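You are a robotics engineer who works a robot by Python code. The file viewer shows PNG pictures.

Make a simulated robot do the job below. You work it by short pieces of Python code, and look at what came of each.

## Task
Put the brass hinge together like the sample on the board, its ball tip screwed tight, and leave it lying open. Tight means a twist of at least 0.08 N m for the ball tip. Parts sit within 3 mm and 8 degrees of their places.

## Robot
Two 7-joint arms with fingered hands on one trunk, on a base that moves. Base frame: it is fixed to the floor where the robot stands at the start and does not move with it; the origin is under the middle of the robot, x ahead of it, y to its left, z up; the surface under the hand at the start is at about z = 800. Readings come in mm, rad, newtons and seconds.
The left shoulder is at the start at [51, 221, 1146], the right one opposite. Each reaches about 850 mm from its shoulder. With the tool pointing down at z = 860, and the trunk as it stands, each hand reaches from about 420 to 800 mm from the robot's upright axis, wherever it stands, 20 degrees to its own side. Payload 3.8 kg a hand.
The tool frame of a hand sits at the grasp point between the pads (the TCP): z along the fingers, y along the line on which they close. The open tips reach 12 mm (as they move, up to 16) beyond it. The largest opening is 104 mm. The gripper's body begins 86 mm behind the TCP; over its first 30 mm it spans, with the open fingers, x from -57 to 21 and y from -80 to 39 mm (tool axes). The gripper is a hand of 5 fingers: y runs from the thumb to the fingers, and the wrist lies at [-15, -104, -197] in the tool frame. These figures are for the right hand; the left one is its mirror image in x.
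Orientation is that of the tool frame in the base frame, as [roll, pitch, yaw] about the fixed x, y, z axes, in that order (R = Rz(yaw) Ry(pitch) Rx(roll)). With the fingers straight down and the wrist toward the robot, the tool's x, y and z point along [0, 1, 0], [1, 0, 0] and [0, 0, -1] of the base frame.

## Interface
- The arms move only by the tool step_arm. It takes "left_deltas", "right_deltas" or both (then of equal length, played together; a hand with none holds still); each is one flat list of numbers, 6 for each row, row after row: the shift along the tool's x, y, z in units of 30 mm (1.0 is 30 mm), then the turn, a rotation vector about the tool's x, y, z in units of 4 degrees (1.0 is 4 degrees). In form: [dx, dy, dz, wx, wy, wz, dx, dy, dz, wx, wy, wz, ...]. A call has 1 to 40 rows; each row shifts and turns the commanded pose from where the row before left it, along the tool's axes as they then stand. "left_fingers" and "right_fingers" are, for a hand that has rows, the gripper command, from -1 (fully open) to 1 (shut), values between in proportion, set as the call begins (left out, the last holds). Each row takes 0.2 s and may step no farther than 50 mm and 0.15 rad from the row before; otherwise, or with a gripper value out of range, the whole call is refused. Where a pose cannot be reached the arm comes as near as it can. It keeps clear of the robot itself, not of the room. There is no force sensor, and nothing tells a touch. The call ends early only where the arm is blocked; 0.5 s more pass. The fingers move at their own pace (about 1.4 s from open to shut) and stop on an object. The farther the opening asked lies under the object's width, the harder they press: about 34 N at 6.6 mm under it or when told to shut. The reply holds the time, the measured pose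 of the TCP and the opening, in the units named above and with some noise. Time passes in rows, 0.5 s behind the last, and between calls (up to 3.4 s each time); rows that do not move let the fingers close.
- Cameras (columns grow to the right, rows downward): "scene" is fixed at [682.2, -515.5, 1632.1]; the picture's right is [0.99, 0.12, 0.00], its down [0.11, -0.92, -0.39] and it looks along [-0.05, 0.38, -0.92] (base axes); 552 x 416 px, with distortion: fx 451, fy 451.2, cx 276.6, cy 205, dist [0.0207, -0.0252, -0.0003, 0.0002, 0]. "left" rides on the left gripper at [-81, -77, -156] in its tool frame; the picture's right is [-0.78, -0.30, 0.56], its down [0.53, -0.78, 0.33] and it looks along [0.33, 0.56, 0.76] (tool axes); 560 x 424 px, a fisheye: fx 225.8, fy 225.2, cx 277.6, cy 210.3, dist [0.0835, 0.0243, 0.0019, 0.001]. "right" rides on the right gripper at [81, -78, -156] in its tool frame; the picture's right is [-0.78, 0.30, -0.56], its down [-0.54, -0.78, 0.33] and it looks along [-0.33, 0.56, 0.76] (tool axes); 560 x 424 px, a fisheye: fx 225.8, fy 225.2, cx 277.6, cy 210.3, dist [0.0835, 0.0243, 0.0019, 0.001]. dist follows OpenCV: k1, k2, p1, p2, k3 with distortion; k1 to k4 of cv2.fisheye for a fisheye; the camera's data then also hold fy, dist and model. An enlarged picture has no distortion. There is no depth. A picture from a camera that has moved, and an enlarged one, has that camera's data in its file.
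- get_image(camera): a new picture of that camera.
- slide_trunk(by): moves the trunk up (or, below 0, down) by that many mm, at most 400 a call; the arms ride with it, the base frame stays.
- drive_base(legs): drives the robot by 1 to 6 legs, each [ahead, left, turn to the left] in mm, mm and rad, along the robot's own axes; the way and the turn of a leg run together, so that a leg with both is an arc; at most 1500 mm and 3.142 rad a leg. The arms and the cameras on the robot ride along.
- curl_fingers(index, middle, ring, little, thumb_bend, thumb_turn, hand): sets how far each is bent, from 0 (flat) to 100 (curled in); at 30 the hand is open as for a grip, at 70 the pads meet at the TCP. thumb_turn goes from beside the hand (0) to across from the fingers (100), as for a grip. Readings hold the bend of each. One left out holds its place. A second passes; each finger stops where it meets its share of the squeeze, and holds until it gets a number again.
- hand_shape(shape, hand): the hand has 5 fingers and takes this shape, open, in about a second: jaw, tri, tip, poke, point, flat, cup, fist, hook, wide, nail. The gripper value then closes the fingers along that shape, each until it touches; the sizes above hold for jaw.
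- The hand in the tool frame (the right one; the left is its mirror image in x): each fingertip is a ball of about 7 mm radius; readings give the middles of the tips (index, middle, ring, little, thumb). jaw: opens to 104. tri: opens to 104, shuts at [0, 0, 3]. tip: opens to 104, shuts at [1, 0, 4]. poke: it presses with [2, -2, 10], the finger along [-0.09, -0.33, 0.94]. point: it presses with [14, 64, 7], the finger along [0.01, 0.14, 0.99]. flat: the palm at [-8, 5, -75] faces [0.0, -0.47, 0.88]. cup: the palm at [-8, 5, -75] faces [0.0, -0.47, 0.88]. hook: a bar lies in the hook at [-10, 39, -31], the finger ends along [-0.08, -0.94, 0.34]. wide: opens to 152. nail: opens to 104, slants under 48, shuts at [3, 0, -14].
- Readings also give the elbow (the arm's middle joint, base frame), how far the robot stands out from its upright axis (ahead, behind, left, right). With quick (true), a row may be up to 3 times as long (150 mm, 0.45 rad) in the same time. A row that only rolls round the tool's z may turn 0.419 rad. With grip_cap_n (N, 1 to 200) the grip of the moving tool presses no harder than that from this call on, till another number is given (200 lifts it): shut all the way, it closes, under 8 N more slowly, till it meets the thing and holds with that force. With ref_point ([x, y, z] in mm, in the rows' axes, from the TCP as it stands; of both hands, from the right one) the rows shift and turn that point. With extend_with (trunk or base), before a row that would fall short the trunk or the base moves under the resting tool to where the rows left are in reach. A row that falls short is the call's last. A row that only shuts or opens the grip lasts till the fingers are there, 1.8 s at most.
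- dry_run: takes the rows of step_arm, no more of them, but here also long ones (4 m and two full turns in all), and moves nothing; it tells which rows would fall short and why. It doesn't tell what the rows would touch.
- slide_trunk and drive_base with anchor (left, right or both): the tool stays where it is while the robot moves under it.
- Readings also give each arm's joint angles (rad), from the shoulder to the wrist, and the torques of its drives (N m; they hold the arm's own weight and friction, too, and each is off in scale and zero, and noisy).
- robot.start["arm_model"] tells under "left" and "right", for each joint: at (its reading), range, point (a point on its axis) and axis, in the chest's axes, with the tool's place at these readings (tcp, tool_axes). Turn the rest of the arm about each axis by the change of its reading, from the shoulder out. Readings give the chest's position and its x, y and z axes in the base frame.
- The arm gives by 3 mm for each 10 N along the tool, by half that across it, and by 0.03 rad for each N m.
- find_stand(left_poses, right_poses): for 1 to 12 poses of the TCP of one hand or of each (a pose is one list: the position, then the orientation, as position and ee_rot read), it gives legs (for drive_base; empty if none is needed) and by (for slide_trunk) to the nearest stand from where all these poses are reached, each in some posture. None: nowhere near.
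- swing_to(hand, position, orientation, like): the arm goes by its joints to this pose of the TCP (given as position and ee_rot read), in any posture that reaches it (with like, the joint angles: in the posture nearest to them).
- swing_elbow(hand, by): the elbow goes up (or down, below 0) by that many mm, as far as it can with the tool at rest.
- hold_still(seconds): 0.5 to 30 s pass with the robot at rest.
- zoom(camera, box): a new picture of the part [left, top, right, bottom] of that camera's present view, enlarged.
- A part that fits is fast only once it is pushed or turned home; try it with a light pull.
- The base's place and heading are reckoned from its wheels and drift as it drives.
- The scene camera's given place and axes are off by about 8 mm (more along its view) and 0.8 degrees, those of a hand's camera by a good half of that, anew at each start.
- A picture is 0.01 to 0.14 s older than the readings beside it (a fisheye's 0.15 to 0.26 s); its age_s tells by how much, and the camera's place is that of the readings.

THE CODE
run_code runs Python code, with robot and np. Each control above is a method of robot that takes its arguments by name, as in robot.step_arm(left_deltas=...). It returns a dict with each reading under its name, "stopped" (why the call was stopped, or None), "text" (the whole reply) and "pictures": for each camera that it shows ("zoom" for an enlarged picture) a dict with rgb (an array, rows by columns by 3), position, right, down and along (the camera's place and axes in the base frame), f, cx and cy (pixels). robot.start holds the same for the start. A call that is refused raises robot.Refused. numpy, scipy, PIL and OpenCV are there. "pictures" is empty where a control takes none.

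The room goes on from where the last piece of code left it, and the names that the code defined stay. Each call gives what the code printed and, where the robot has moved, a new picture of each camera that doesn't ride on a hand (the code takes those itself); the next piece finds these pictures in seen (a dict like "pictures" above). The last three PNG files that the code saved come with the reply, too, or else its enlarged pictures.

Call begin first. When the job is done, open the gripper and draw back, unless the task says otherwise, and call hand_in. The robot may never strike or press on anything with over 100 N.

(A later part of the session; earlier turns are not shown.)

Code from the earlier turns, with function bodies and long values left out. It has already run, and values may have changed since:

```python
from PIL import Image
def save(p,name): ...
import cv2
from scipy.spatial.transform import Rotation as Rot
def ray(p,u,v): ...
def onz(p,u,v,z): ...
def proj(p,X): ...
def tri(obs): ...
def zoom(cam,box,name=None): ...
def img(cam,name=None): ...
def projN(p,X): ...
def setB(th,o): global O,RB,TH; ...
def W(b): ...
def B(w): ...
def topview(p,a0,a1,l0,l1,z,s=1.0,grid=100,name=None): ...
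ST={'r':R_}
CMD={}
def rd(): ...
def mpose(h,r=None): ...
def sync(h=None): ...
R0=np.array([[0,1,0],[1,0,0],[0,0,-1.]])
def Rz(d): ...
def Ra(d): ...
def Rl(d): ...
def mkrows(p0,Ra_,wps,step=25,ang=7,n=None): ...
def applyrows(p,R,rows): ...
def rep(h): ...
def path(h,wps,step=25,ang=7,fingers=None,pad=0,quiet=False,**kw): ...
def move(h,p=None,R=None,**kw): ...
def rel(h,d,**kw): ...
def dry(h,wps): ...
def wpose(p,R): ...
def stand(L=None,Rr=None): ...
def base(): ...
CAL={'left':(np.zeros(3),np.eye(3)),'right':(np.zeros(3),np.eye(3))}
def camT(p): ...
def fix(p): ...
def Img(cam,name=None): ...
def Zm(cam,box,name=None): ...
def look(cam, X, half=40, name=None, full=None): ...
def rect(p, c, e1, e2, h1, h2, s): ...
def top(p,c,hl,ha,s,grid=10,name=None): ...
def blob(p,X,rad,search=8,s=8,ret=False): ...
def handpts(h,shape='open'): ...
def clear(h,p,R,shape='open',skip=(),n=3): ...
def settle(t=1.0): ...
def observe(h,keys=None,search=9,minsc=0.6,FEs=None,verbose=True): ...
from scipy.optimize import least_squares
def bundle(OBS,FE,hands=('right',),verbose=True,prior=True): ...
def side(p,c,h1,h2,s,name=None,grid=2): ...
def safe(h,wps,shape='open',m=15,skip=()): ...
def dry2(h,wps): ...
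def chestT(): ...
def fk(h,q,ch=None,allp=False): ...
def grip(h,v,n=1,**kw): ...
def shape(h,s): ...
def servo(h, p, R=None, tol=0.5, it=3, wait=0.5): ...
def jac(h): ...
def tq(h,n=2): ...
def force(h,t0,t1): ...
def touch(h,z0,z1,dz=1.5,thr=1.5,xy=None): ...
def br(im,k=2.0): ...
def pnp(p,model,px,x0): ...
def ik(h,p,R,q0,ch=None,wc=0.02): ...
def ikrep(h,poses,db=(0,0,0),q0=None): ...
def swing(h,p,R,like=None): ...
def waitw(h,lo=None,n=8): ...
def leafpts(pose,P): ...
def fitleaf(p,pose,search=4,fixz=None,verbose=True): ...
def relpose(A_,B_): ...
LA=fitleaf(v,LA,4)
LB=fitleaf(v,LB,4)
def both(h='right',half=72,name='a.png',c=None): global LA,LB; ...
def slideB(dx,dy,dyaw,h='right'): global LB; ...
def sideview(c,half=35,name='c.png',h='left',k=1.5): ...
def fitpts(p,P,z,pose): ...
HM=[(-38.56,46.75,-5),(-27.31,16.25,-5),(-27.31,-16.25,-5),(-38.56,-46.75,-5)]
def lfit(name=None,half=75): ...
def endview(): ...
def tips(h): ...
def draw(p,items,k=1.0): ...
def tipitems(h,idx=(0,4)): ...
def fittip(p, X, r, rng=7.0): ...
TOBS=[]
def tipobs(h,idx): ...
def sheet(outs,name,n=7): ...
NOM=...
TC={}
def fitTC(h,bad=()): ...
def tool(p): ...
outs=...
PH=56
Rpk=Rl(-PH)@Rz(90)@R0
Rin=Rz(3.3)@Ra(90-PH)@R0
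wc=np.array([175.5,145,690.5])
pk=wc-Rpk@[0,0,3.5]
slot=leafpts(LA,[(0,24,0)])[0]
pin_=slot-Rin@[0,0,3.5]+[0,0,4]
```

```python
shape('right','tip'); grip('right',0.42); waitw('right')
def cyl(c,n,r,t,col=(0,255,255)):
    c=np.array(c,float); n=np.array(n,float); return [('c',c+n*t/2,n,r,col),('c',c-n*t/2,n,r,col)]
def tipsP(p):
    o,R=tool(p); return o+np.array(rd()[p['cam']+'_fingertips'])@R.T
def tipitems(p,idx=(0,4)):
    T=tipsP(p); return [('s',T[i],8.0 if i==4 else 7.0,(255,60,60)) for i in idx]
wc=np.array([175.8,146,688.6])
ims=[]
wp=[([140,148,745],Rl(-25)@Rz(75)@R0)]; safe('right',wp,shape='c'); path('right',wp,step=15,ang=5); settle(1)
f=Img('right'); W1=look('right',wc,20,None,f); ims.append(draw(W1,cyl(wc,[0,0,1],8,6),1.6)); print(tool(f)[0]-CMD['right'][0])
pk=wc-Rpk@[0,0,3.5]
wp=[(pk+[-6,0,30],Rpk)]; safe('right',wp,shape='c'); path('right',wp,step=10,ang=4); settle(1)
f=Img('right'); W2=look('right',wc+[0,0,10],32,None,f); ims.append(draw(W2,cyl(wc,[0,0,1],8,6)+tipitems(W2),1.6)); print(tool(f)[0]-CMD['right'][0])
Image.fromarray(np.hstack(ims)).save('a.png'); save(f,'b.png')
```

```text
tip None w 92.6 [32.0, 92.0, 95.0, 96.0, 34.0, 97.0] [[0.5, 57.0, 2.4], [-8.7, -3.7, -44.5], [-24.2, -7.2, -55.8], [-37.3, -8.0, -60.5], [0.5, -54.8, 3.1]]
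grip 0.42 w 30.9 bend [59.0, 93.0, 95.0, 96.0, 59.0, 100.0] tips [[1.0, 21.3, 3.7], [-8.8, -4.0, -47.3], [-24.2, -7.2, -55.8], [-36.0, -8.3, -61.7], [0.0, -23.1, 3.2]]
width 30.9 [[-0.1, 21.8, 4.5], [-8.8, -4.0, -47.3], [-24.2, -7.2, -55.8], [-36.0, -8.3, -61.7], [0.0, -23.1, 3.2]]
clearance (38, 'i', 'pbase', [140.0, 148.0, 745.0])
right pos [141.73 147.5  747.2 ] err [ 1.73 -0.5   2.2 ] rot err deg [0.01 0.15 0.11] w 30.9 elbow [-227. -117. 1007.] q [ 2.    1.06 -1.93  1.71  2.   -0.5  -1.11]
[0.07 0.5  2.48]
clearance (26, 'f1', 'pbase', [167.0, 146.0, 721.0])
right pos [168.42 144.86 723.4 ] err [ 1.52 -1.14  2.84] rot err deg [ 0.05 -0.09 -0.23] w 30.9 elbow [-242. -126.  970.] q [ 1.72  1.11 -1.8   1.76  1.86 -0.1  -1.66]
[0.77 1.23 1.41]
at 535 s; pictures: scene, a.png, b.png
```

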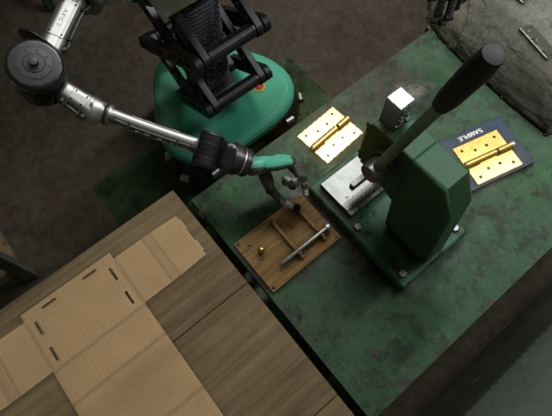

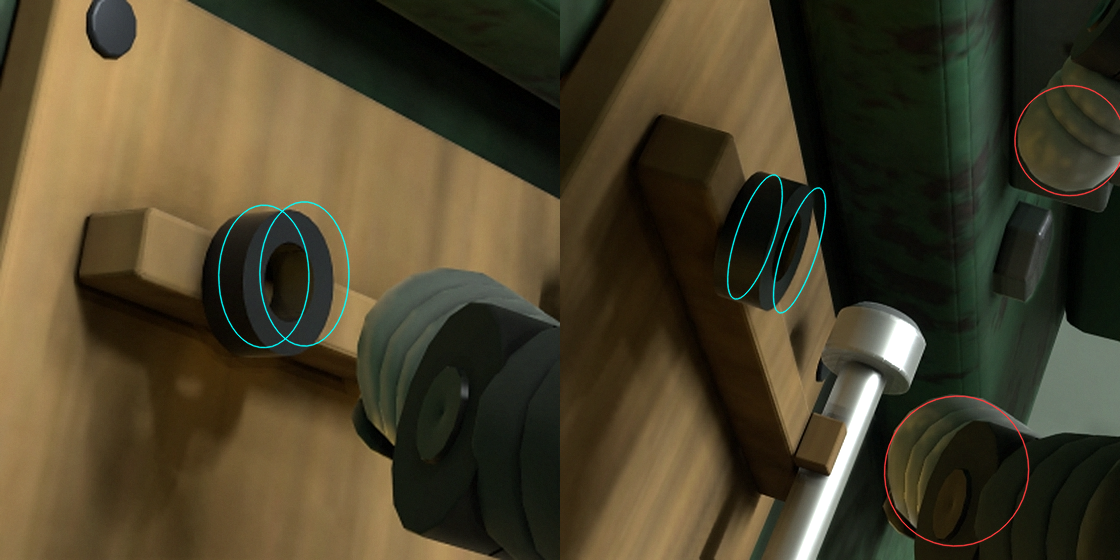

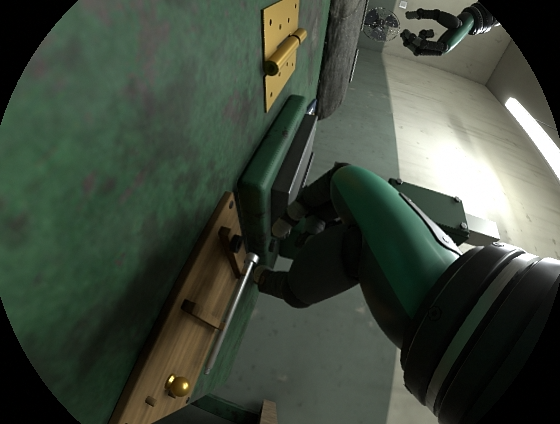

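```python
from scipy.optimize import minimize
from scipy.ndimage import map_coordinates
def gradim(p,sig=1.5):
    im=np.log(cv2.GaussianBlur(p['rgb'].astype(np.float32),(0,0),sig)+6)
    return cv2.Sobel(im,cv2.CV_32F,1,0),cv2.Sobel(im,cv2.CV_32F,0,1)
def edgescore(p,G,P,Tn):
    uv=projN(p,P); t=projN(p,P+Tn*0.05)-uv; t/=np.linalg.norm(t,axis=1,keepdims=True)+1e-9
    m=(uv[:,0].astype(np.float32)[None],uv[:,1].astype(np.float32)[None]); co=[uv[:,1],uv[:,0]]
    gx=np.stack([map_coordinates(G[0][...,c],co,order=1) for c in range(3)],1); gy=np.stack([map_coordinates(G[1][...,c],co,order=1) for c in range(3)],1)
    gn=np.linalg.norm(-gx*t[:,1:]+gy*t[:,:1],axis=1); gt=np.linalg.norm(gx*t[:,:1]+gy*t[:,1:],axis=1)
    return np.sqrt(np.clip(gn-gt,0,None)+0.01).mean()
def cyledges(p,c,n,r,t,ri=None,N=72):
    n=n/np.linalg.norm(n); v=p['position']-c
    if v@n<0: n=-n
    u=v-(v@n)*n; D=np.linalg.norm(u); u/=D; w=np.cross(n,u)
    th=np.linspace(0,2*np.pi,N,endpoint=False)[:,None]; cir=np.cos(th)*u+np.sin(th)*w; tan=-np.sin(th)*u+np.cos(th)*w
    P=[c+n*t/2+r*cir]; T=[tan]
    if ri: P.append((c+n*t/2+ri*cir)[::2]); T.append(tan[::2])
    a0=np.arccos(min(r/D,1)); th=np.linspace(-a0,a0,N//2)[:,None]; cir=np.cos(th)*u+np.sin(th)*w; tan=-np.sin(th)*u+np.cos(th)*w
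    P.append(c-n*t/2+r*cir); T.append(tan); s=np.linspace(-t/2,t/2,max(8,int(t)))[:,None]
    for k in (0,-1): P.append(c+s*n+r*cir[k]); T.append(np.tile(n,(len(s),1)))
    return np.vstack(P),np.vstack(T)
def fitcyl(ps,c,n,r=8,t=6,ri=4.4,freeaxis=False,rng=2.0,tries=14):
    c=np.array(c,float); n=np.array(n,float); u=np.cross(n,[0.3,0.2,1.]); u/=np.linalg.norm(u); w=np.cross(n,u)
    def mk(x):
        nn=n+(x[3]*u+x[4]*w)/8 if freeaxis else n
        return c+x[:3],nn/np.linalg.norm(nn)
    k=5 if freeaxis else 3; rs=np.random.RandomState(0); x=np.zeros(k)
    for sig,tr in ((4,tries),(1.5,1)):
        Gs=[gradim(p,sig) for p in ps]
        fn=lambda x:-sum(edgescore(p,G,*cyledges(p,*mk(x),r,t,ri)) for p,G in zip(ps,Gs))+0.001*(x**2).sum()
        best=None
        for i in range(tr):
            x0=x+(rs.uniform(-rng,rng,k)*np.r_[1,1,1,.4,.4][:k] if i else 0)
            s=minimize(fn,x0,method='Nelder-Mead',options=dict(initial_simplex=np.vstack([x0,x0+np.eye(k)*(0.8 if sig>2 else 0.25)]),xatol=0.02,fatol=1e-4))
            if best is None or s.fun<best.fun: best=s
        x=best.x
    return mk(x)+(-best.fun/len(ps),)
ims=[]
for p_ in (W1,W2):
    c_,n_,sc=fitcyl([p_],wc-[0,0,1.5],[0,0,1.]); print(c_,sc,p_['position']); ims.append(draw(p_,cyl(c_,n_,8,6),1.6))
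print(fitcyl([W1,W2],wc-[0,0,1.5],[0,0,1.]))
Image.fromarray(np.hstack(ims)).save('a.png')
```

```text
[174.15 144.57 687.79] 1.363783566146334 [ -9.92  94.31 848.08]
[175.74 145.73 686.84] 1.3771430605309303 [ -3.47  71.44 744.8 ]
(array([174.67, 144.99, 687.23]), array([0., 0., 1.]), np.float64(1.1994810030434089))
at 535 s; pictures: a.png
```

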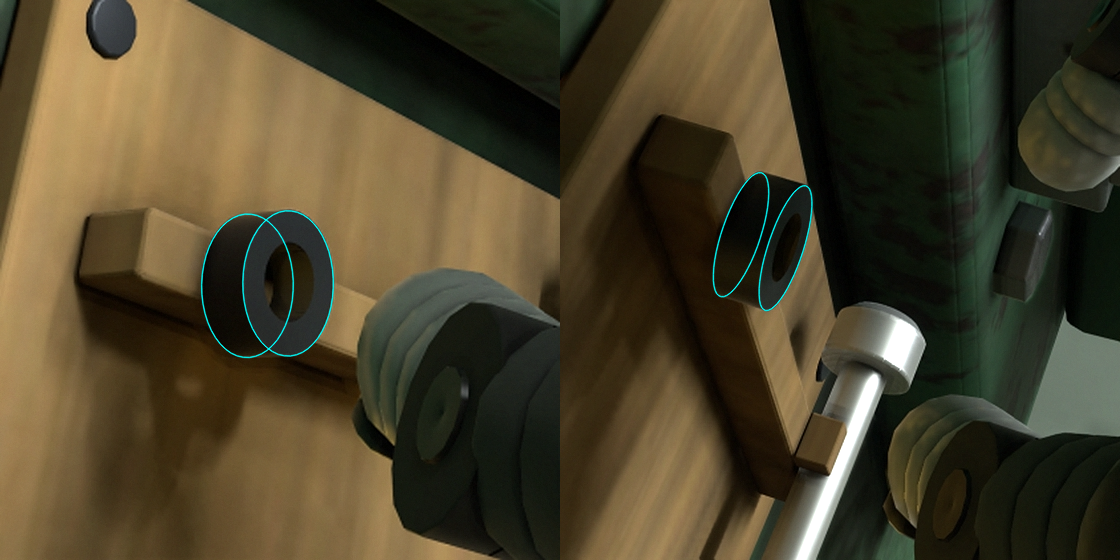

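```python
def washer_rel(h,guess,n,half=26,freeaxis=False,name='a.png',k=1.6):
    f=Img(h); p=look(h,guess,half,None,f); c_,n_,sc=fitcyl([p],guess,n,freeaxis=freeaxis,rng=2.5)
    o,R=tool(p); T=tipsP(p)
    if name: Image.fromarray(draw(p,cyl(c_,n_,8,6)+tipitems(p),k)).save(name)
    return c_,n_,sc,p,o,R,T
wc=np.array([175.5,145.6,686.9]); mid=np.array([0.2,-0.6,3.7])
tgt=wc-Rpk@mid-np.array([0.77,1.0,1.6])+[-0.5,0,0]
move('right',tgt+[0,0,8],step=5,quiet=True); settle(0.5); t0=tq('right')
move('right',tgt+[0,0,2],step=2,quiet=True); settle(1); print(force('right',t0,tq('right')))
c_,n_,sc,p,o,R,T=washer_rel('right',wc,[0,0,1.]); print(c_,sc,'tips mid',(T[0]+T[4])/2,'d',c_-(T[0]+T[4])/2,T[[0,4]])
Zm('scene',[275,185,320,225],'c.png');
```

```text
[-0.48 -0.42  0.38]
[176.71 146.75 688.67] 1.3494508291829643 tips mid [174.8  146.4  690.59] d [ 1.91  0.35 -1.92] [[175.44 168.85 690.28]
 [174.15 123.96 690.9 ]]
at 541 s; pictures: scene, a.png, c.png
```

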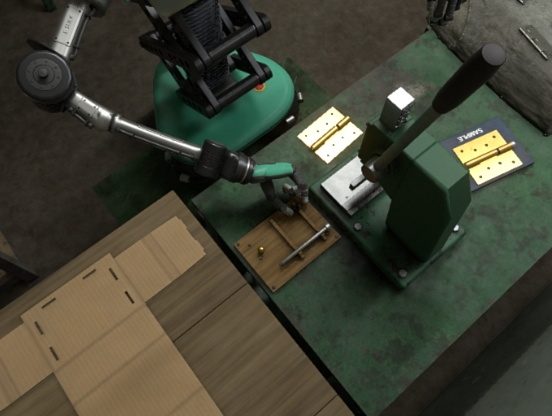

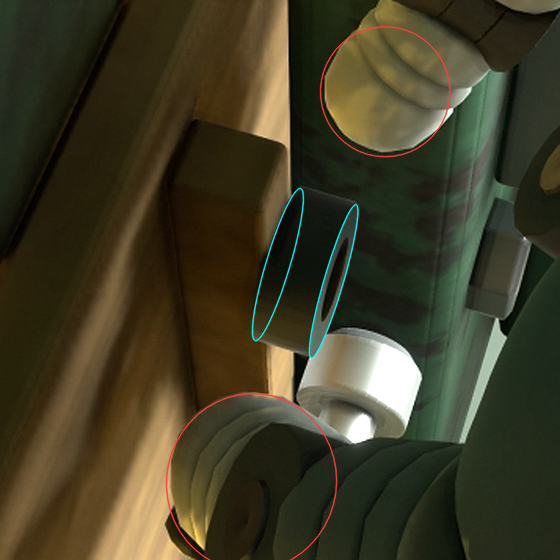

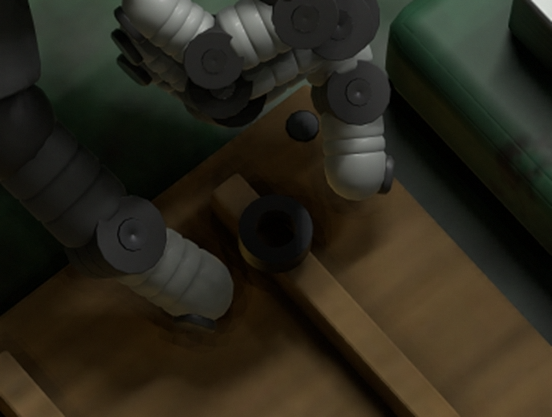

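```python
rel('right',[0.7,0.2,-1.9],quiet=True); settle(1); print(force('right',t0,tq('right')))
c_,n_,sc,p,o,R,T=washer_rel('right',wc,[0,0,1.],name='b.png'); print('d',c_-(T[0]+T[4])/2)
if abs((c_-(T[0]+T[4])/2)[2])<1.2:
    grip('right',1,grip_cap_n=6); waitw('right'); print(force('right',t0,tq('right')))
    c_,n_,sc,p,o,R,T=washer_rel('right',c_,[0,0,1.],half=20,freeaxis=True); print(c_,n_,sc,'d',c_-(T[0]+T[4])/2)
    Zm('scene',[275,185,320,225],'c.png');
```

```text
[-0.02 -0.22  0.05]
d [-0.2  -0.27 -0.19]
grip 1 w 10.8 bend [64.0, 96.0, 98.0, 100.0, 66.0, 100.0] tips [[-0.5, 13.5, 3.9], [-9.3, -3.4, -52.5], [-25.1, -8.0, -59.6], [-36.5, -8.0, -66.5], [-0.9, -11.3, 3.1]]
width 10.1 [[-0.5, 13.5, 3.9], [-8.3, -2.3, -58.6], [-24.7, -6.1, -65.4], [-35.8, -6.4, -70.5], [-0.9, -11.3, 3.1]]
[-0.   -0.4   0.36]
[173.89 147.73 689.33] [0.11 0.04 0.99] 0.9928281647252116 d [-1.6  -0.01 -1.56]
at 547 s; pictures: scene, b.png, a.png, c.png
```

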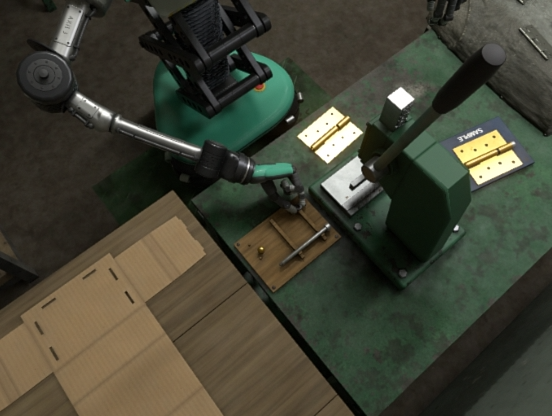

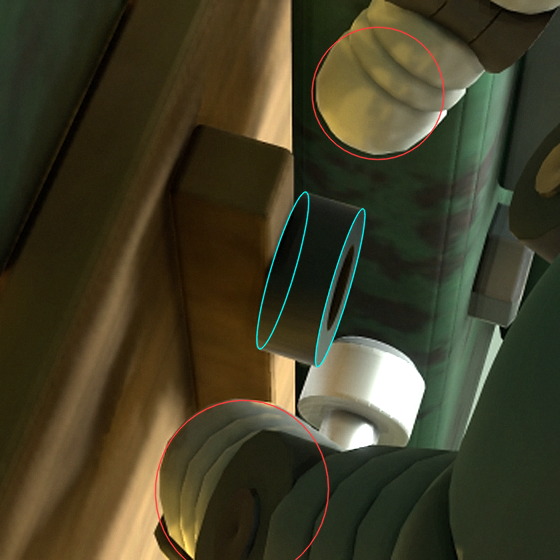

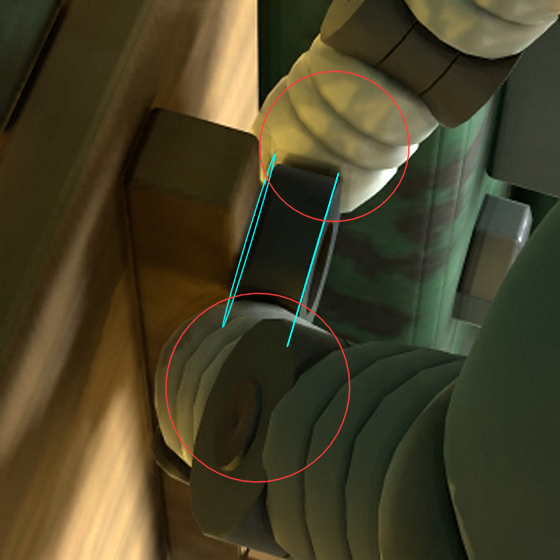

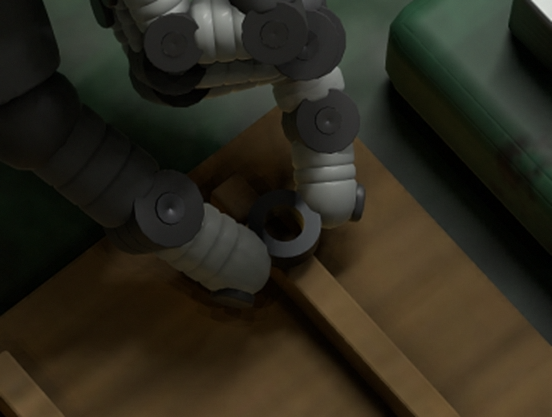

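```python
rel('right',[-2,0,20],step=5); print(rd()['right_width'])
slot=leafpts(LA,[(0,24,0)])[0]; pin_=slot-Rin@mid
wp=[(CMD['right'][0]+[-20,0,25],Rpk),([90,230,750],Rz(45)@Rl(-5)@R0),(pin_+[0,0,55],Rin),(pin_+[0,0,32],Rin)]
safe('right',wp,shape='c',m=8)
if rd()['right_width']>5 and dry2('right',wp+[(pin_+[0,0,3],Rin)]):
    path('right',wp,step=14,ang=5); settle(1); print(rd()['right_width'],rd()['right_fingertips'])
    f=Img('right','b.png'); p=look('right',slot+[0,0,18],32,None,f); Image.fromarray(br(p['rgb'],1.3)).save('a.png')
    v=look('right',[LA[0],LA[1]+20,670],70,None,f); a=fitleaf(v,LA,5); b=fitleaf(v,LB,5)
```

```text
right pos [170.58 143.33 710.6 ] err [ 0.61 -2.07  2.97] rot err deg [-0.01 -0.04 -0.27] w 10.1 elbow [-240. -123.  957.] q [ 1.62  1.1  -1.72  1.73  1.92 -0.11 -1.75]
10.1
clearance (22, 'i', 'pbase', [137.0, 164.0, 736.0])
26 rows: every row is in reach
right pos [ 72.15 361.43 712.3 ] err [-0.35  0.39  2.15] rot err deg [-0.14  0.02  0.12] w 12.1 elbow [-178.  -53.  908.] q [ 1.48  0.75 -1.5   1.92  0.69 -0.76  1.56]
11.3 [[1.6, 13.3, 4.1], [-8.3, -2.3, -58.6], [-24.7, -3.8, -65.6], [-37.2, -5.3, -71.5], [0.5, -12.7, 3.6]]
leaf [ 74.93 340.55   3.31 669.34] n 4 res px 0.21
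leaf [ 74.62 339.95 183.53 670.2 ] n 2 res px 0.21
at 556 s; pictures: scene, b.png, a.png
```

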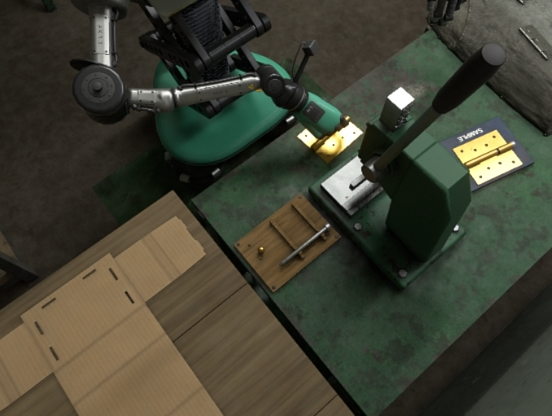

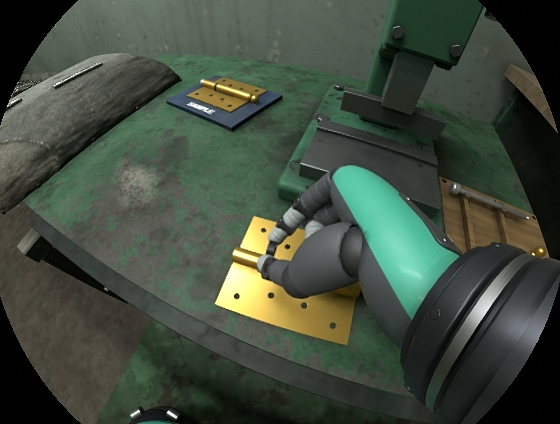

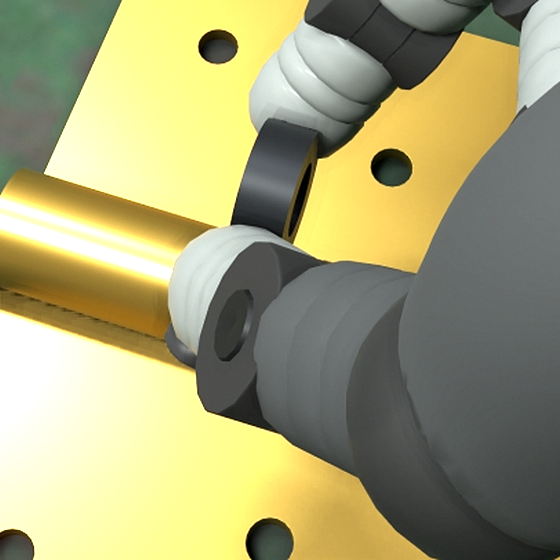

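```python
RL2=Ra(-20)@Rz(-90)@R0
wpl=[([110,560,790],Ra(-10)@Rz(-70)@R0),([135,465,725],RL2)]; safe('left',wpl,shape='c',m=10); path('left',wpl); settle(1)
def toleaf(p,pose):
    # the same picture, expressed in the frame of leaf A (origin on the axis)
    q=dict(p); Rm=Rz(pose[2]); o=np.array([pose[0],pose[1],pose[3]+5])
    q.update(position=Rm.T@(p['position']-o),right=Rm.T@p['right'],down=Rm.T@p['down'],along=Rm.T@p['along']); return q
def leafframe(h,verbose=True):
    f=Img(h); cen=leafpts(LA,[(0,15,-5)])[0]; v=look(h,cen,68,None,f)
    a=fitleaf(v,LA,5,verbose=verbose); b=fitleaf(v,LB,5,fixz=None if a is None else a[3],verbose=verbose)
    if a is not None and b is not None and verbose: print(h,'rel',relpose(a,b))
    return f,v,a,b
fr,vr,ar,br_=leafframe('right'); fl,vl,al,bl_=leafframe('left')
pr=look('right',slot+[0,0,32],18,None,fr); pl=look('left',slot+[0,0,20],30,None,fl)
Image.fromarray(br(np.hstack([pr['rgb'],pl['rgb']]),1.4)).save('a.png'); save(vl,'b.png')
```

```text
clearance (34, 'i', 'pbase', [135.0, 465.0, 725.0])
left pos [133.5  466.41 724.9 ] err [-1.5   1.41 -0.1 ] rot err deg [-0.26 -0.06  0.07] w 25.3 elbow [-175.  690.  845.] q [ 1.17  0.5  -0.58  1.12  1.72 -1.45 -1.31]
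leaf [ 74.95 340.54   3.31 669.26] n 4 res px 0.2
leaf [ 75.07 340.11 183.5  669.26] n 2 res px 0.03
right rel [ 0.09 -0.44  0.19]
leaf [ 74.24 335.12   3.46 665.23] n 4 res px 0.16
leaf [ 75.01 334.57 183.41 665.23] n 4 res px 0.15
left rel [ 0.73 -0.6  -0.05]
at 560 s; pictures: scene, a.png, b.png
```

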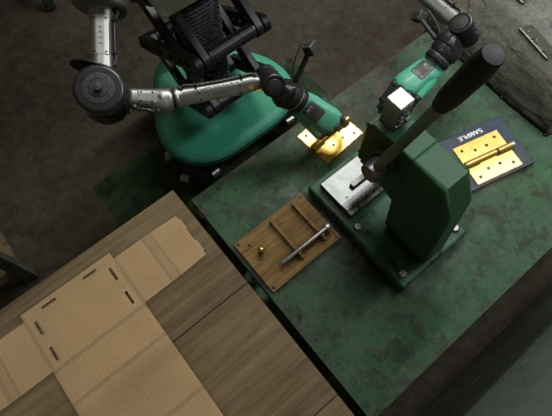

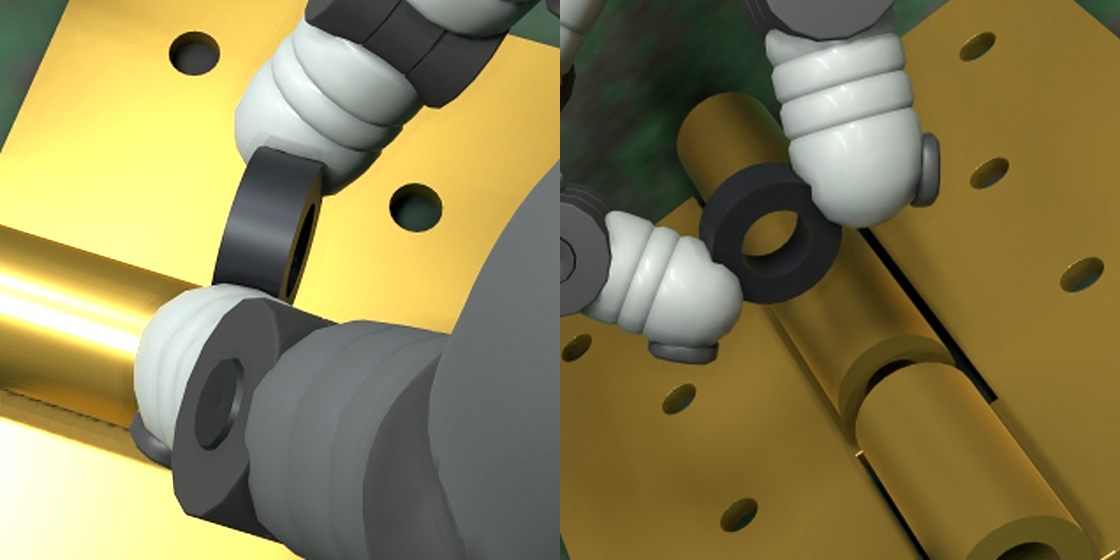

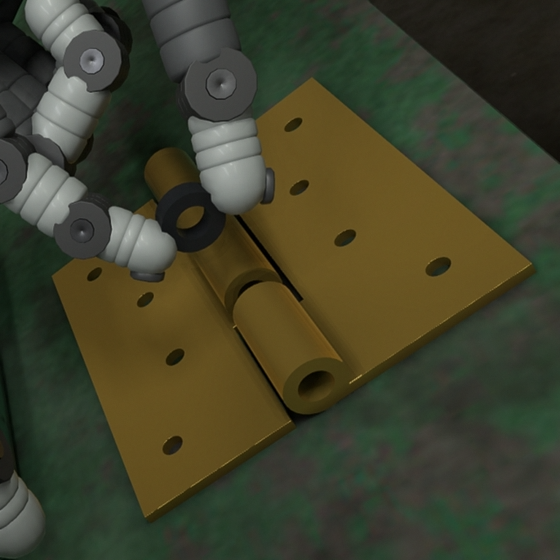

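```python
REL=np.array([0.06,-0.33,0.07])
def HP():
    A_=np.array(HM,float); B_=A_@Rz(180+REL[2]).T+[REL[0],REL[1],0]; return np.vstack([A_,B_])
HGUESS={'right':None,'left':None}
def hingeframe(h,half=68,search=5,verbose=True,cen=(0,15,-5),guess=None):
    # returns the full picture and a function that re-expresses this camera's pictures in leaf A's frame
    f=Img(h); g=np.array(guess if guess is not None else LA,float); v=look(h,leafpts(g,[cen])[0],half,None,f); px=[];md=[]
    for q in HP():
        X=leafpts(g,[q])[0]; uv=proj(v,X)
        if not(8<uv[0]<552 and 8<uv[1]<552): continue
        b=blob(v,X,2.9,search)
        if b is None or b[1]<0.62 or abs(b[2]/2.9-1)>0.15: continue
        px.append(proj(v,b[0])); md.append(q)
    px=np.array(px); md=np.array(md); o=np.array([g[0],g[1],g[3]+5])
    def T(x): return o+x[:3],Rot.from_rotvec([x[3],x[4],0]).as_matrix()@Rz(g[2]+x[5])
    def res(x):
        t,Rm=T(x); return np.r_[(projN(v,md@Rm.T+t)-px).ravel()/0.2,x[:3]/4,x[3:5]/0.003,x[5]/3]
    s=least_squares(res,np.zeros(6),loss='soft_l1',f_scale=2); t,Rm=T(s.x)
    if verbose: print(h,'holes',len(px),'max px',(np.abs(s.fun[:2*len(px)]).max()*0.2).round(2),'origin',t,'yaw',round(g[2]+s.x[5],2),'tilt',np.degrees(s.x[3:5]))
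    def conv(p):
        q=dict(p); q.update(position=Rm.T@(p['position']-t),right=Rm.T@p['right'],down=Rm.T@p['down'],along=Rm.T@p['along']); return q
    return f,conv,(t,Rm)
def washer_pose(c,n,name='a.png',half=(16,20)):
    ps=[]
    for h,hf in zip(('right','left'),half):
        f,conv,(t,Rm)=hingeframe(h); ps.append(conv(look(h,t+Rm@c,hf,None,f)))
    c_,n_,sc=fitcyl(ps,c,n,freeaxis=True,rng=2.0,tries=16)
    if n_[1]<0: n_=-n_
    print('washer',c_,'yaw',np.degrees(np.arctan2(-n_[0],n_[1])).round(1),'tilt',np.degrees(np.arcsin(n_[2])).round(1),'score',round(sc,2))
    Image.fromarray(np.hstack([draw(p,cyl(c_,n_,8,6)+[('c',[0,27.5,0],[0,1,0],8,(255,0,255)),('c',[0,20.3,0],[0,1,0],8,(255,0,255))],1.4) for p in ps])).save(name)
    return c_,n_
wcn,wn=washer_pose(np.array([0,23.5,33.]),np.array([0,1.,0]))
```

```text
right holes 6 max px 0.19 origin [ 74.96 340.53 674.23] yaw 3.3 tilt [-0.01  0.06]
left holes 8 max px 0.23 origin [ 74.35 337.26 671.94] yaw 3.41 tilt [ 0.39 -0.14]
washer [ 0.8  24.71 34.24] yaw 0.6 tilt 0.3 score 1.0
at 560 s; pictures: a.png
```

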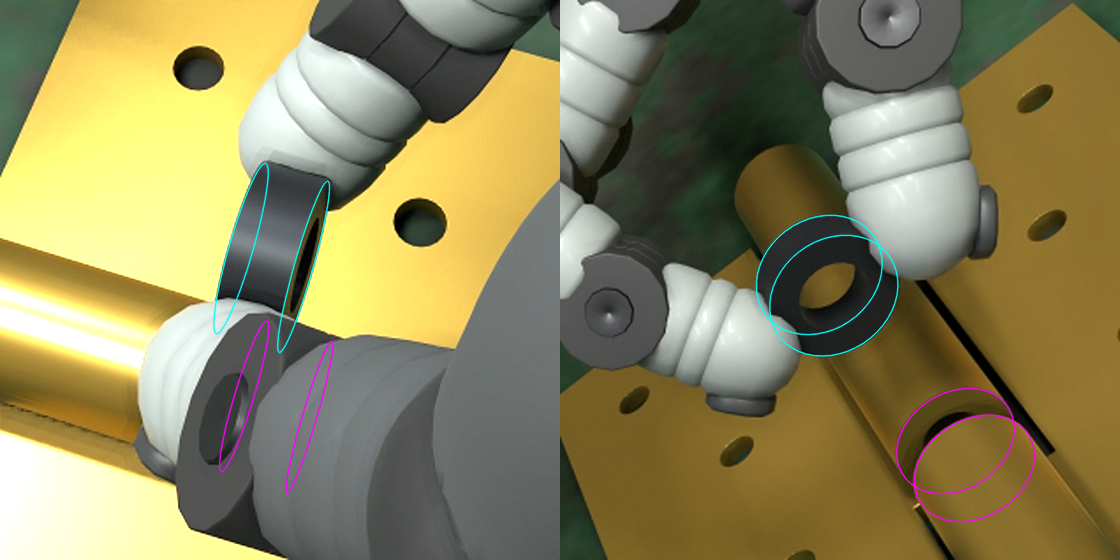

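```python
RH=Rz(3.3)
def hmove(d,step=3,h='right',wait=1.0):
    rel(h,RH@np.array(d,float),step=step,quiet=True); settle(wait)
hmove([-0.8,-0.8,-16.5]); t0=tq('right')
wcn,wn=washer_pose(np.array([0,23.9,17.7]),np.array([0,1.,0]))
g=Img('left'); Image.fromarray(br(look('left',leafpts(LA,[(0,0,20)])[0],60,None,g)['rgb'],1.5)).save('b.png')
```

```text
right holes 4 max px 0.06 origin [ 74.89 340.01 673.52] yaw 3.34 tilt [0.   0.05]
left holes 5 max px 0.49 origin [ 74.25 337.05 671.81] yaw 3.13 tilt [0.34 0.06]
washer [ 0.46 24.43 17.64] yaw 2.4 tilt 4.1 score 0.87
at 563 s; pictures: scene, a.png, b.png
```

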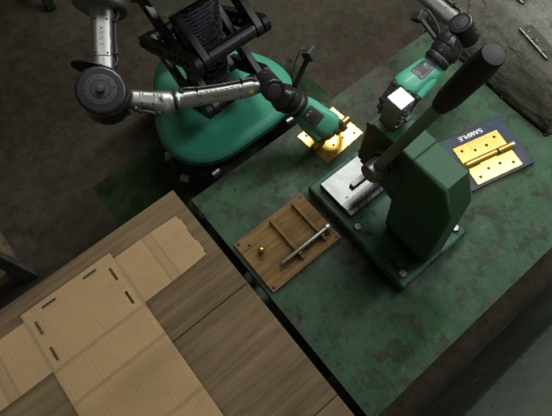

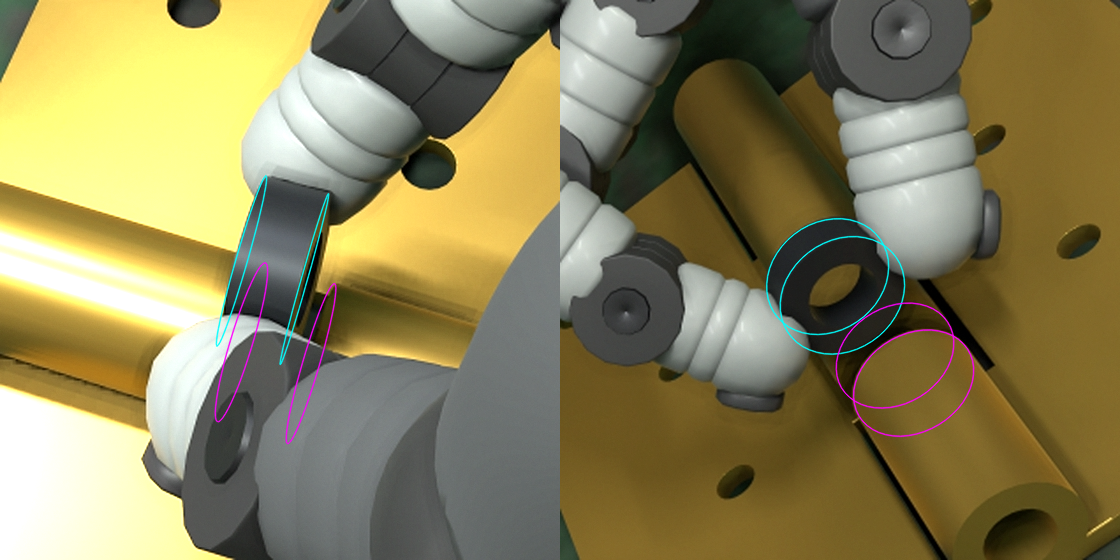

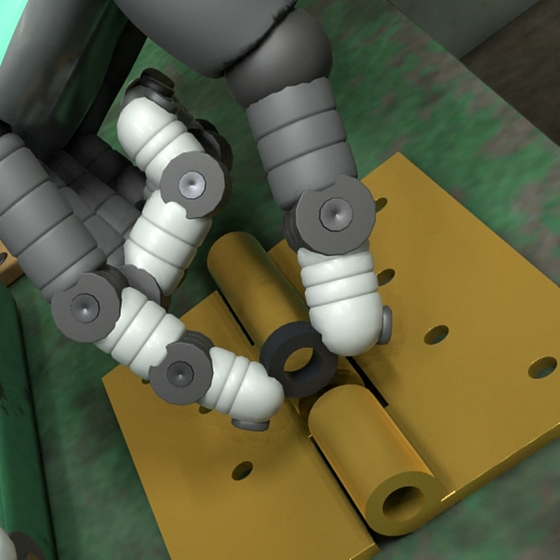

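```python
def washer_pos(c,n,name='a.png',half=(16,20)):
    ps=[]
    for h,hf in zip(('right','left'),half):
        f,conv,(t,Rm)=hingeframe(h); ps.append(conv(look(h,t+Rm@c,hf,None,f)))
    c_,n_,sc=fitcyl(ps,c,n,freeaxis=False,rng=1.5,tries=10); print('washer',c_,'score',round(sc,2))
    Image.fromarray(np.hstack([draw(p,cyl(c_,n_,8,6)+[('c',[0,27.5,0],[0,1,0],8,(255,0,255)),('c',[0,20.3,0],[0,1,0],8,(255,0,255))],1.4) for p in ps])).save(name)
    return c_
wn=np.array([-0.01,1,0.005])
c_=washer_pos(np.array([0.3,24.2,17.6]),wn,'b.png')
hmove([-c_[0],23.9-c_[1],-1],step=1); 
for i in range(2):
    hmove([0,0,-2],step=1,wait=0.5); F=force('right',t0,tq('right')); print(F)
    if F[2]>1.5: break
c_=washer_pos(np.array([0,23.9,12.6]),wn)
```

```text
right holes 4 max px 0.07 origin [ 74.89 340.01 673.53] yaw 3.34 tilt [0.   0.04]
left holes 5 max px 0.5 origin [ 74.24 337.05 671.81] yaw 3.14 tilt [0.34 0.06]
washer [ 0.48 24.   17.5 ] score 0.89
[-0.39 -0.51  0.67]
[-1.23 -1.31  1.71]
right holes 4 max px 0.1 origin [ 73.18 340.25 673.55] yaw 3.43 tilt [-0.05  0.17]
left holes 5 max px 0.75 origin [ 74.22 337.05 671.81] yaw 3.07 tilt [0.3 0.1]
washer [ 0.5  23.21 13.68] score 0.87
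at 570 s; pictures: scene, b.png, a.png
```

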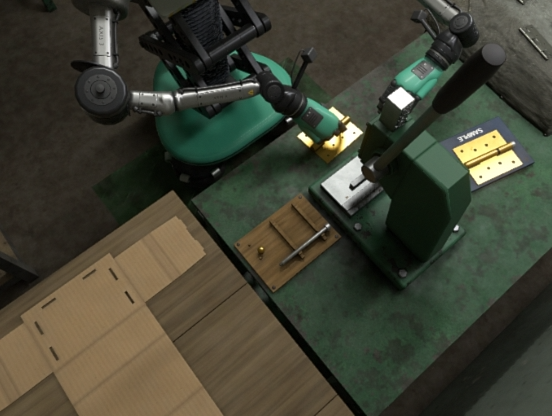

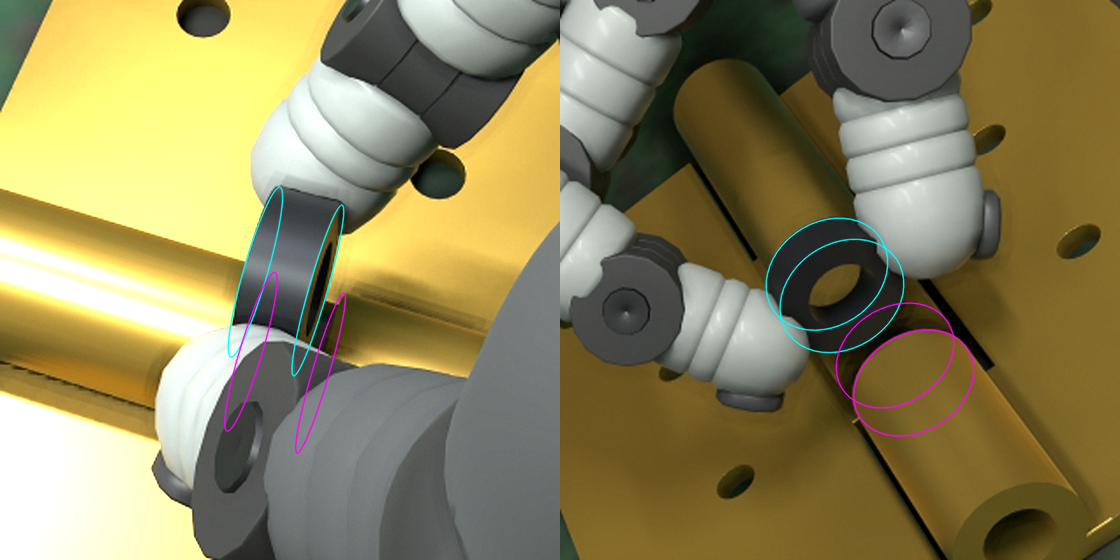

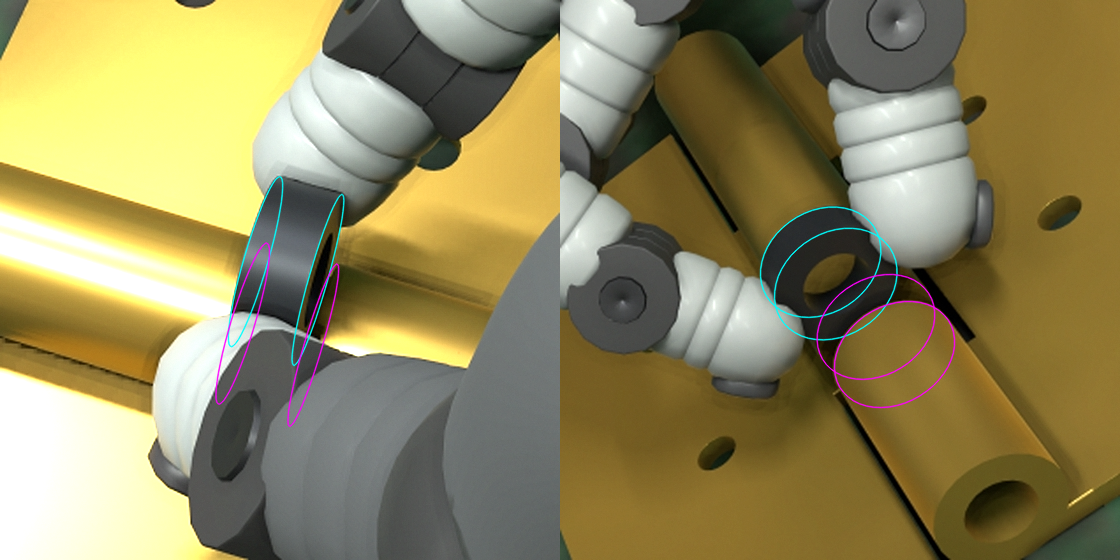

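```python
hmove([-0.3,0.6,0],step=1,wait=0.5); print(force('right',t0,tq('right')))
for i in range(2):
    hmove([0,0,-2],step=1,wait=0.5); F=force('right',t0,tq('right')); print(F)
    if F[2]>2.5: break
c_=washer_pos(np.array([0,23.8,9.6]),wn)
g=Img('left'); Image.fromarray(br(look('left',leafpts(LA,[(0,0,15)])[0],60,None,g)['rgb'],1.5)).save('b.png')
```

```text
[-0.66 -0.77  0.87]
[-0.58 -0.65  0.91]
[-0.71 -0.89  1.12]
right holes 4 max px 0.19 origin [ 74.36 341.57 674.78] yaw 3.31 tilt [0.01 0.12]
left holes 4 max px 0.18 origin [ 74.37 336.87 671.75] yaw 3.32 tilt [ 0.19 -0.1 ]
washer [ 1.13 23.64  9.53] score 0.81
at 576 s; pictures: scene, a.png, b.png
```

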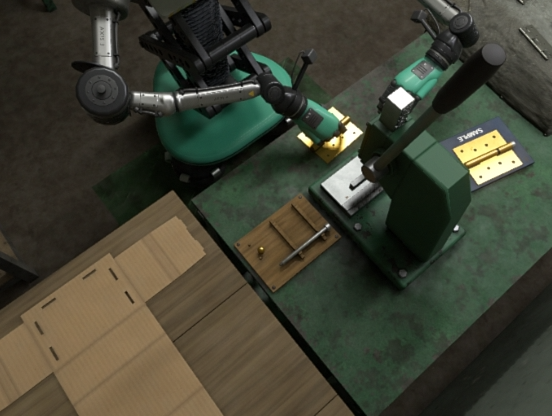

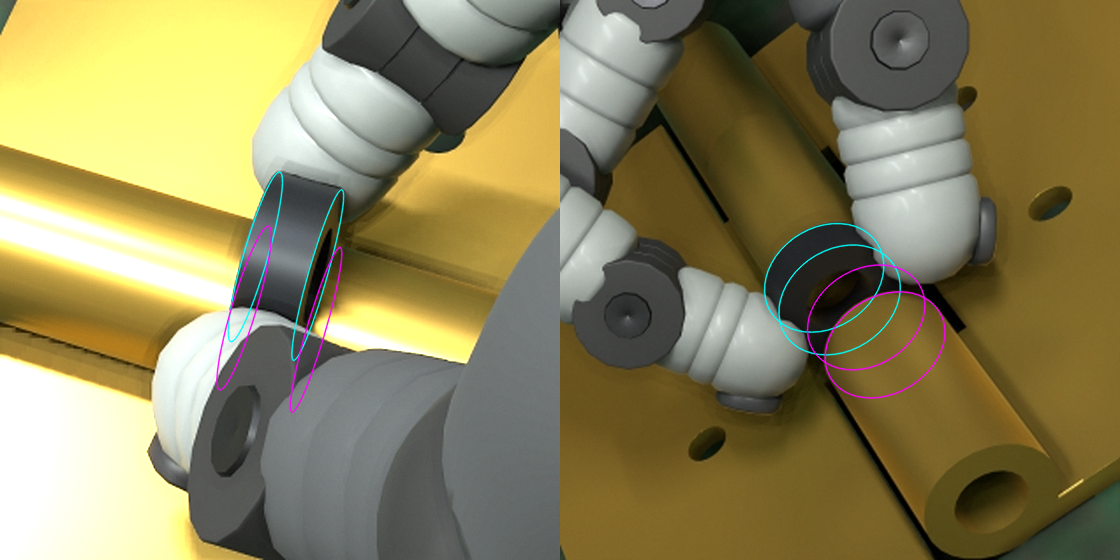

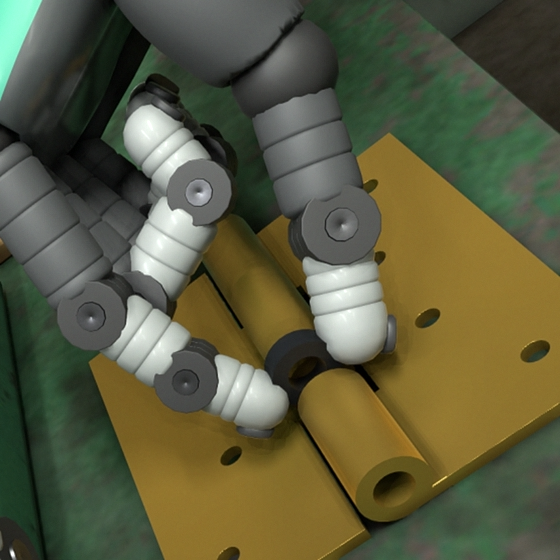

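```python
hmove([-0.8,0.2,-1],step=1,wait=0.5); print(force('right',t0,tq('right')))
for i in range(3):
    hmove([0,0,-1.3],step=1,wait=0.5); F=force('right',t0,tq('right')); print(F)
    if F[2]>2.2: break
c_=washer_pos(np.array([0.2,23.8,8.5-1.3*(i+1)]),wn); print(rd()['right_width'])
g=Img('left'); Image.fromarray(br(look('left',leafpts(LA,[(0,0,15)])[0],60,None,g)['rgb'],1.5)).save('b.png')
```

```text
[-0.63 -0.96  1.  ]
[-0.45 -0.44  0.56]
[ 0.02 -1.24  0.77]
[-0.92 -0.47  2.08]
right holes 4 max px 0.13 origin [ 74.39 342.17 673.1 ] yaw 3.37 tilt [0.01 0.07]
left holes 4 max px 0.88 origin [ 74.18 336.61 671.65] yaw 3.12 tilt [0.12 0.05]
washer [ 0.21 23.8   4.79] score 0.74
12.4
at 586 s; pictures: scene, a.png, b.png
```

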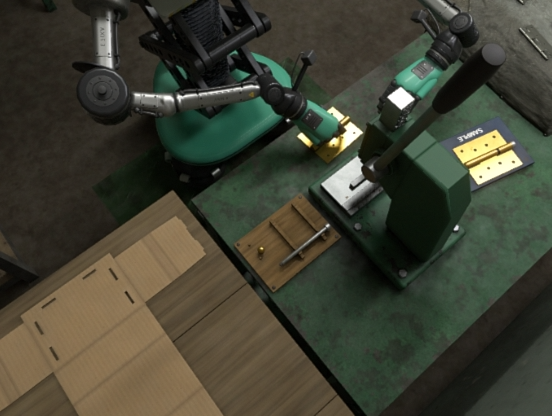

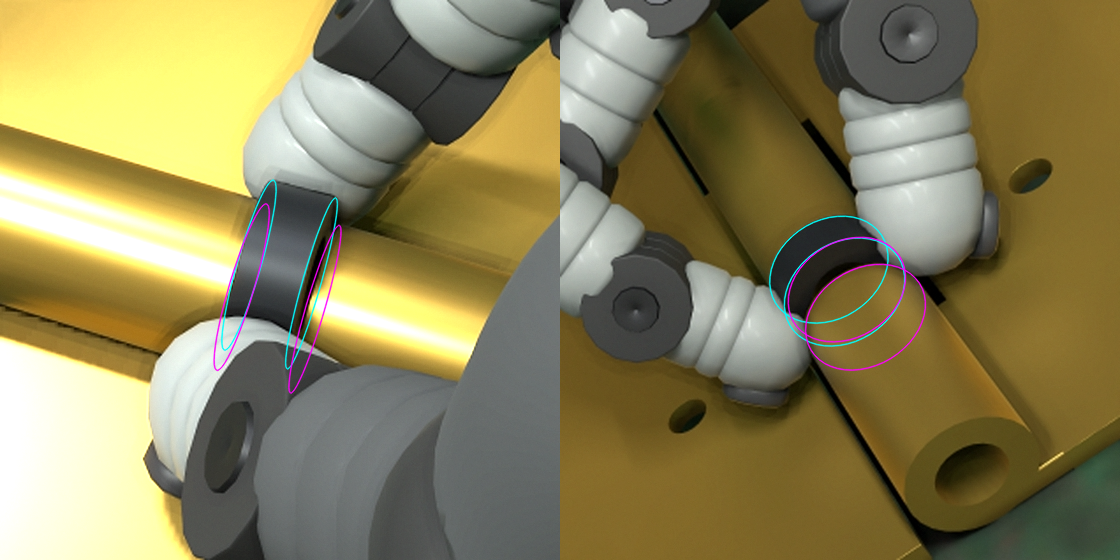

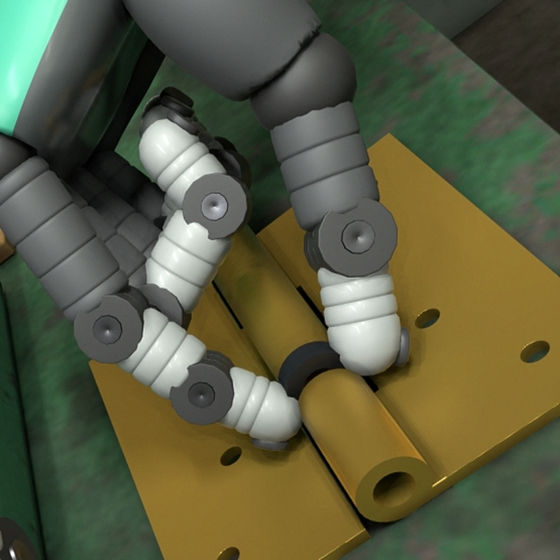

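```python
hmove([0,0,0.9],step=1,wait=0.5)
grip('right',0.55); waitw('right',lo=19)
g=Img('left'); im1=br(look('left',leafpts(LA,[(0,24,5)])[0],22,None,g)['rgb'],1.5)
hmove([0,0,25],step=4)
g=Img('left'); im2=br(look('left',leafpts(LA,[(0,24,5)])[0],22,None,g)['rgb'],1.5)
Image.fromarray(np.hstack([im1,im2])).save('b.png')
```

```text
grip 0.55 w 22.1 bend [60.0, 96.0, 96.0, 98.0, 61.0, 100.0] tips [[-0.4, 19.8, 4.0], [-9.4, -2.6, -51.7], [-24.7, -7.2, -58.1], [-36.6, -6.7, -63.7], [0.2, -18.6, 3.2]]
width 22.2 [[0.9, 18.8, 3.9], [-9.2, -4.0, -48.2], [-25.0, -7.0, -56.0], [-37.6, -8.1, -63.1], [0.2, -18.6, 3.2]]
at 591 s; pictures: scene, b.png
```

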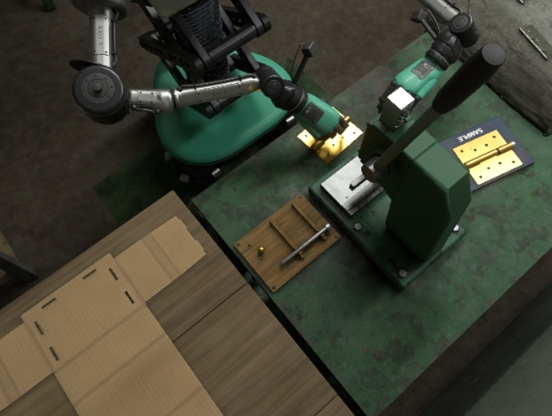

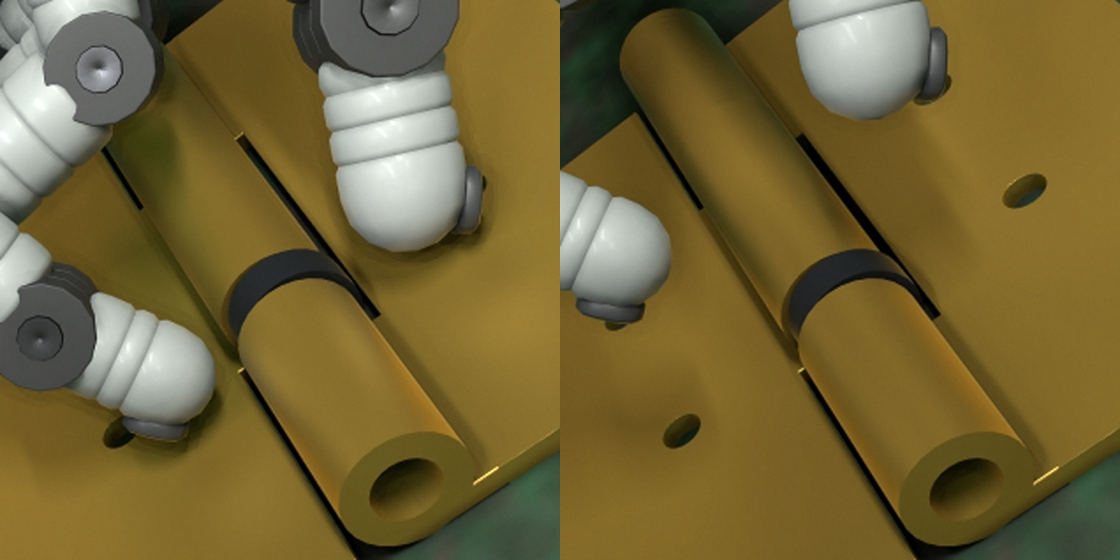

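```python
wpl=[([60,640,850],Rz(-30)@R0)]; safe('left',wpl,shape='c'); path('left',wpl)
wp=[([72,330,740],Rz(3.3)@Ra(15)@R0),([100,290,735],Rz(3.3)@R0)]; safe('right',wp,shape='c'); path('right',wp); settle(1)
v=both(half=80)
f,conv,(t,Rm)=hingeframe('right'); p=conv(look('right',t+Rm@[0,24,0],16,None,f))
im,_=rect(p,[0,24,0],[0,-1,0],[-1,0,0],18,14,24); Image.fromarray(im).save('b.png'); print(p['position'])
```

```text
clearance (43, 'i', 'pbase', [132.0, 473.0, 730.0])
left pos [ 59.67 640.04 850.4 ] err [-0.33  0.04  0.4 ] rot err deg [ 0.2  -0.22 -0.  ] w 25.3 elbow [-304.  840.  937.] q [ 0.98  1.26 -0.39  1.97  1.43 -1.27  0.01]
clearance (31, 'f2', 'pbase', [71.0, 355.0, 713.0])
right pos [101.87 289.   737.7 ] err [ 1.87 -1.    2.7 ] rot err deg [-0.18  0.2  -0.13] w 22.2 elbow [-142.  -29.  969.] q [ 1.76  0.63 -1.61  1.85  0.81 -1.26  1.28]
leaf [ 72.77 340.52   3.18 668.08] n 4 res px 0.14
leaf [ 72.88 340.22 183.23 668.08] n 4 res px 0.26
rel [ 0.1  -0.31  0.05]
right holes 7 max px 0.16 origin [ 72.76 340.49 673.16] yaw 3.16 tilt [-0.04 -0.02]
[-50.87  25.52 218.54]
at 597 s; pictures: scene, a.png, b.png
```

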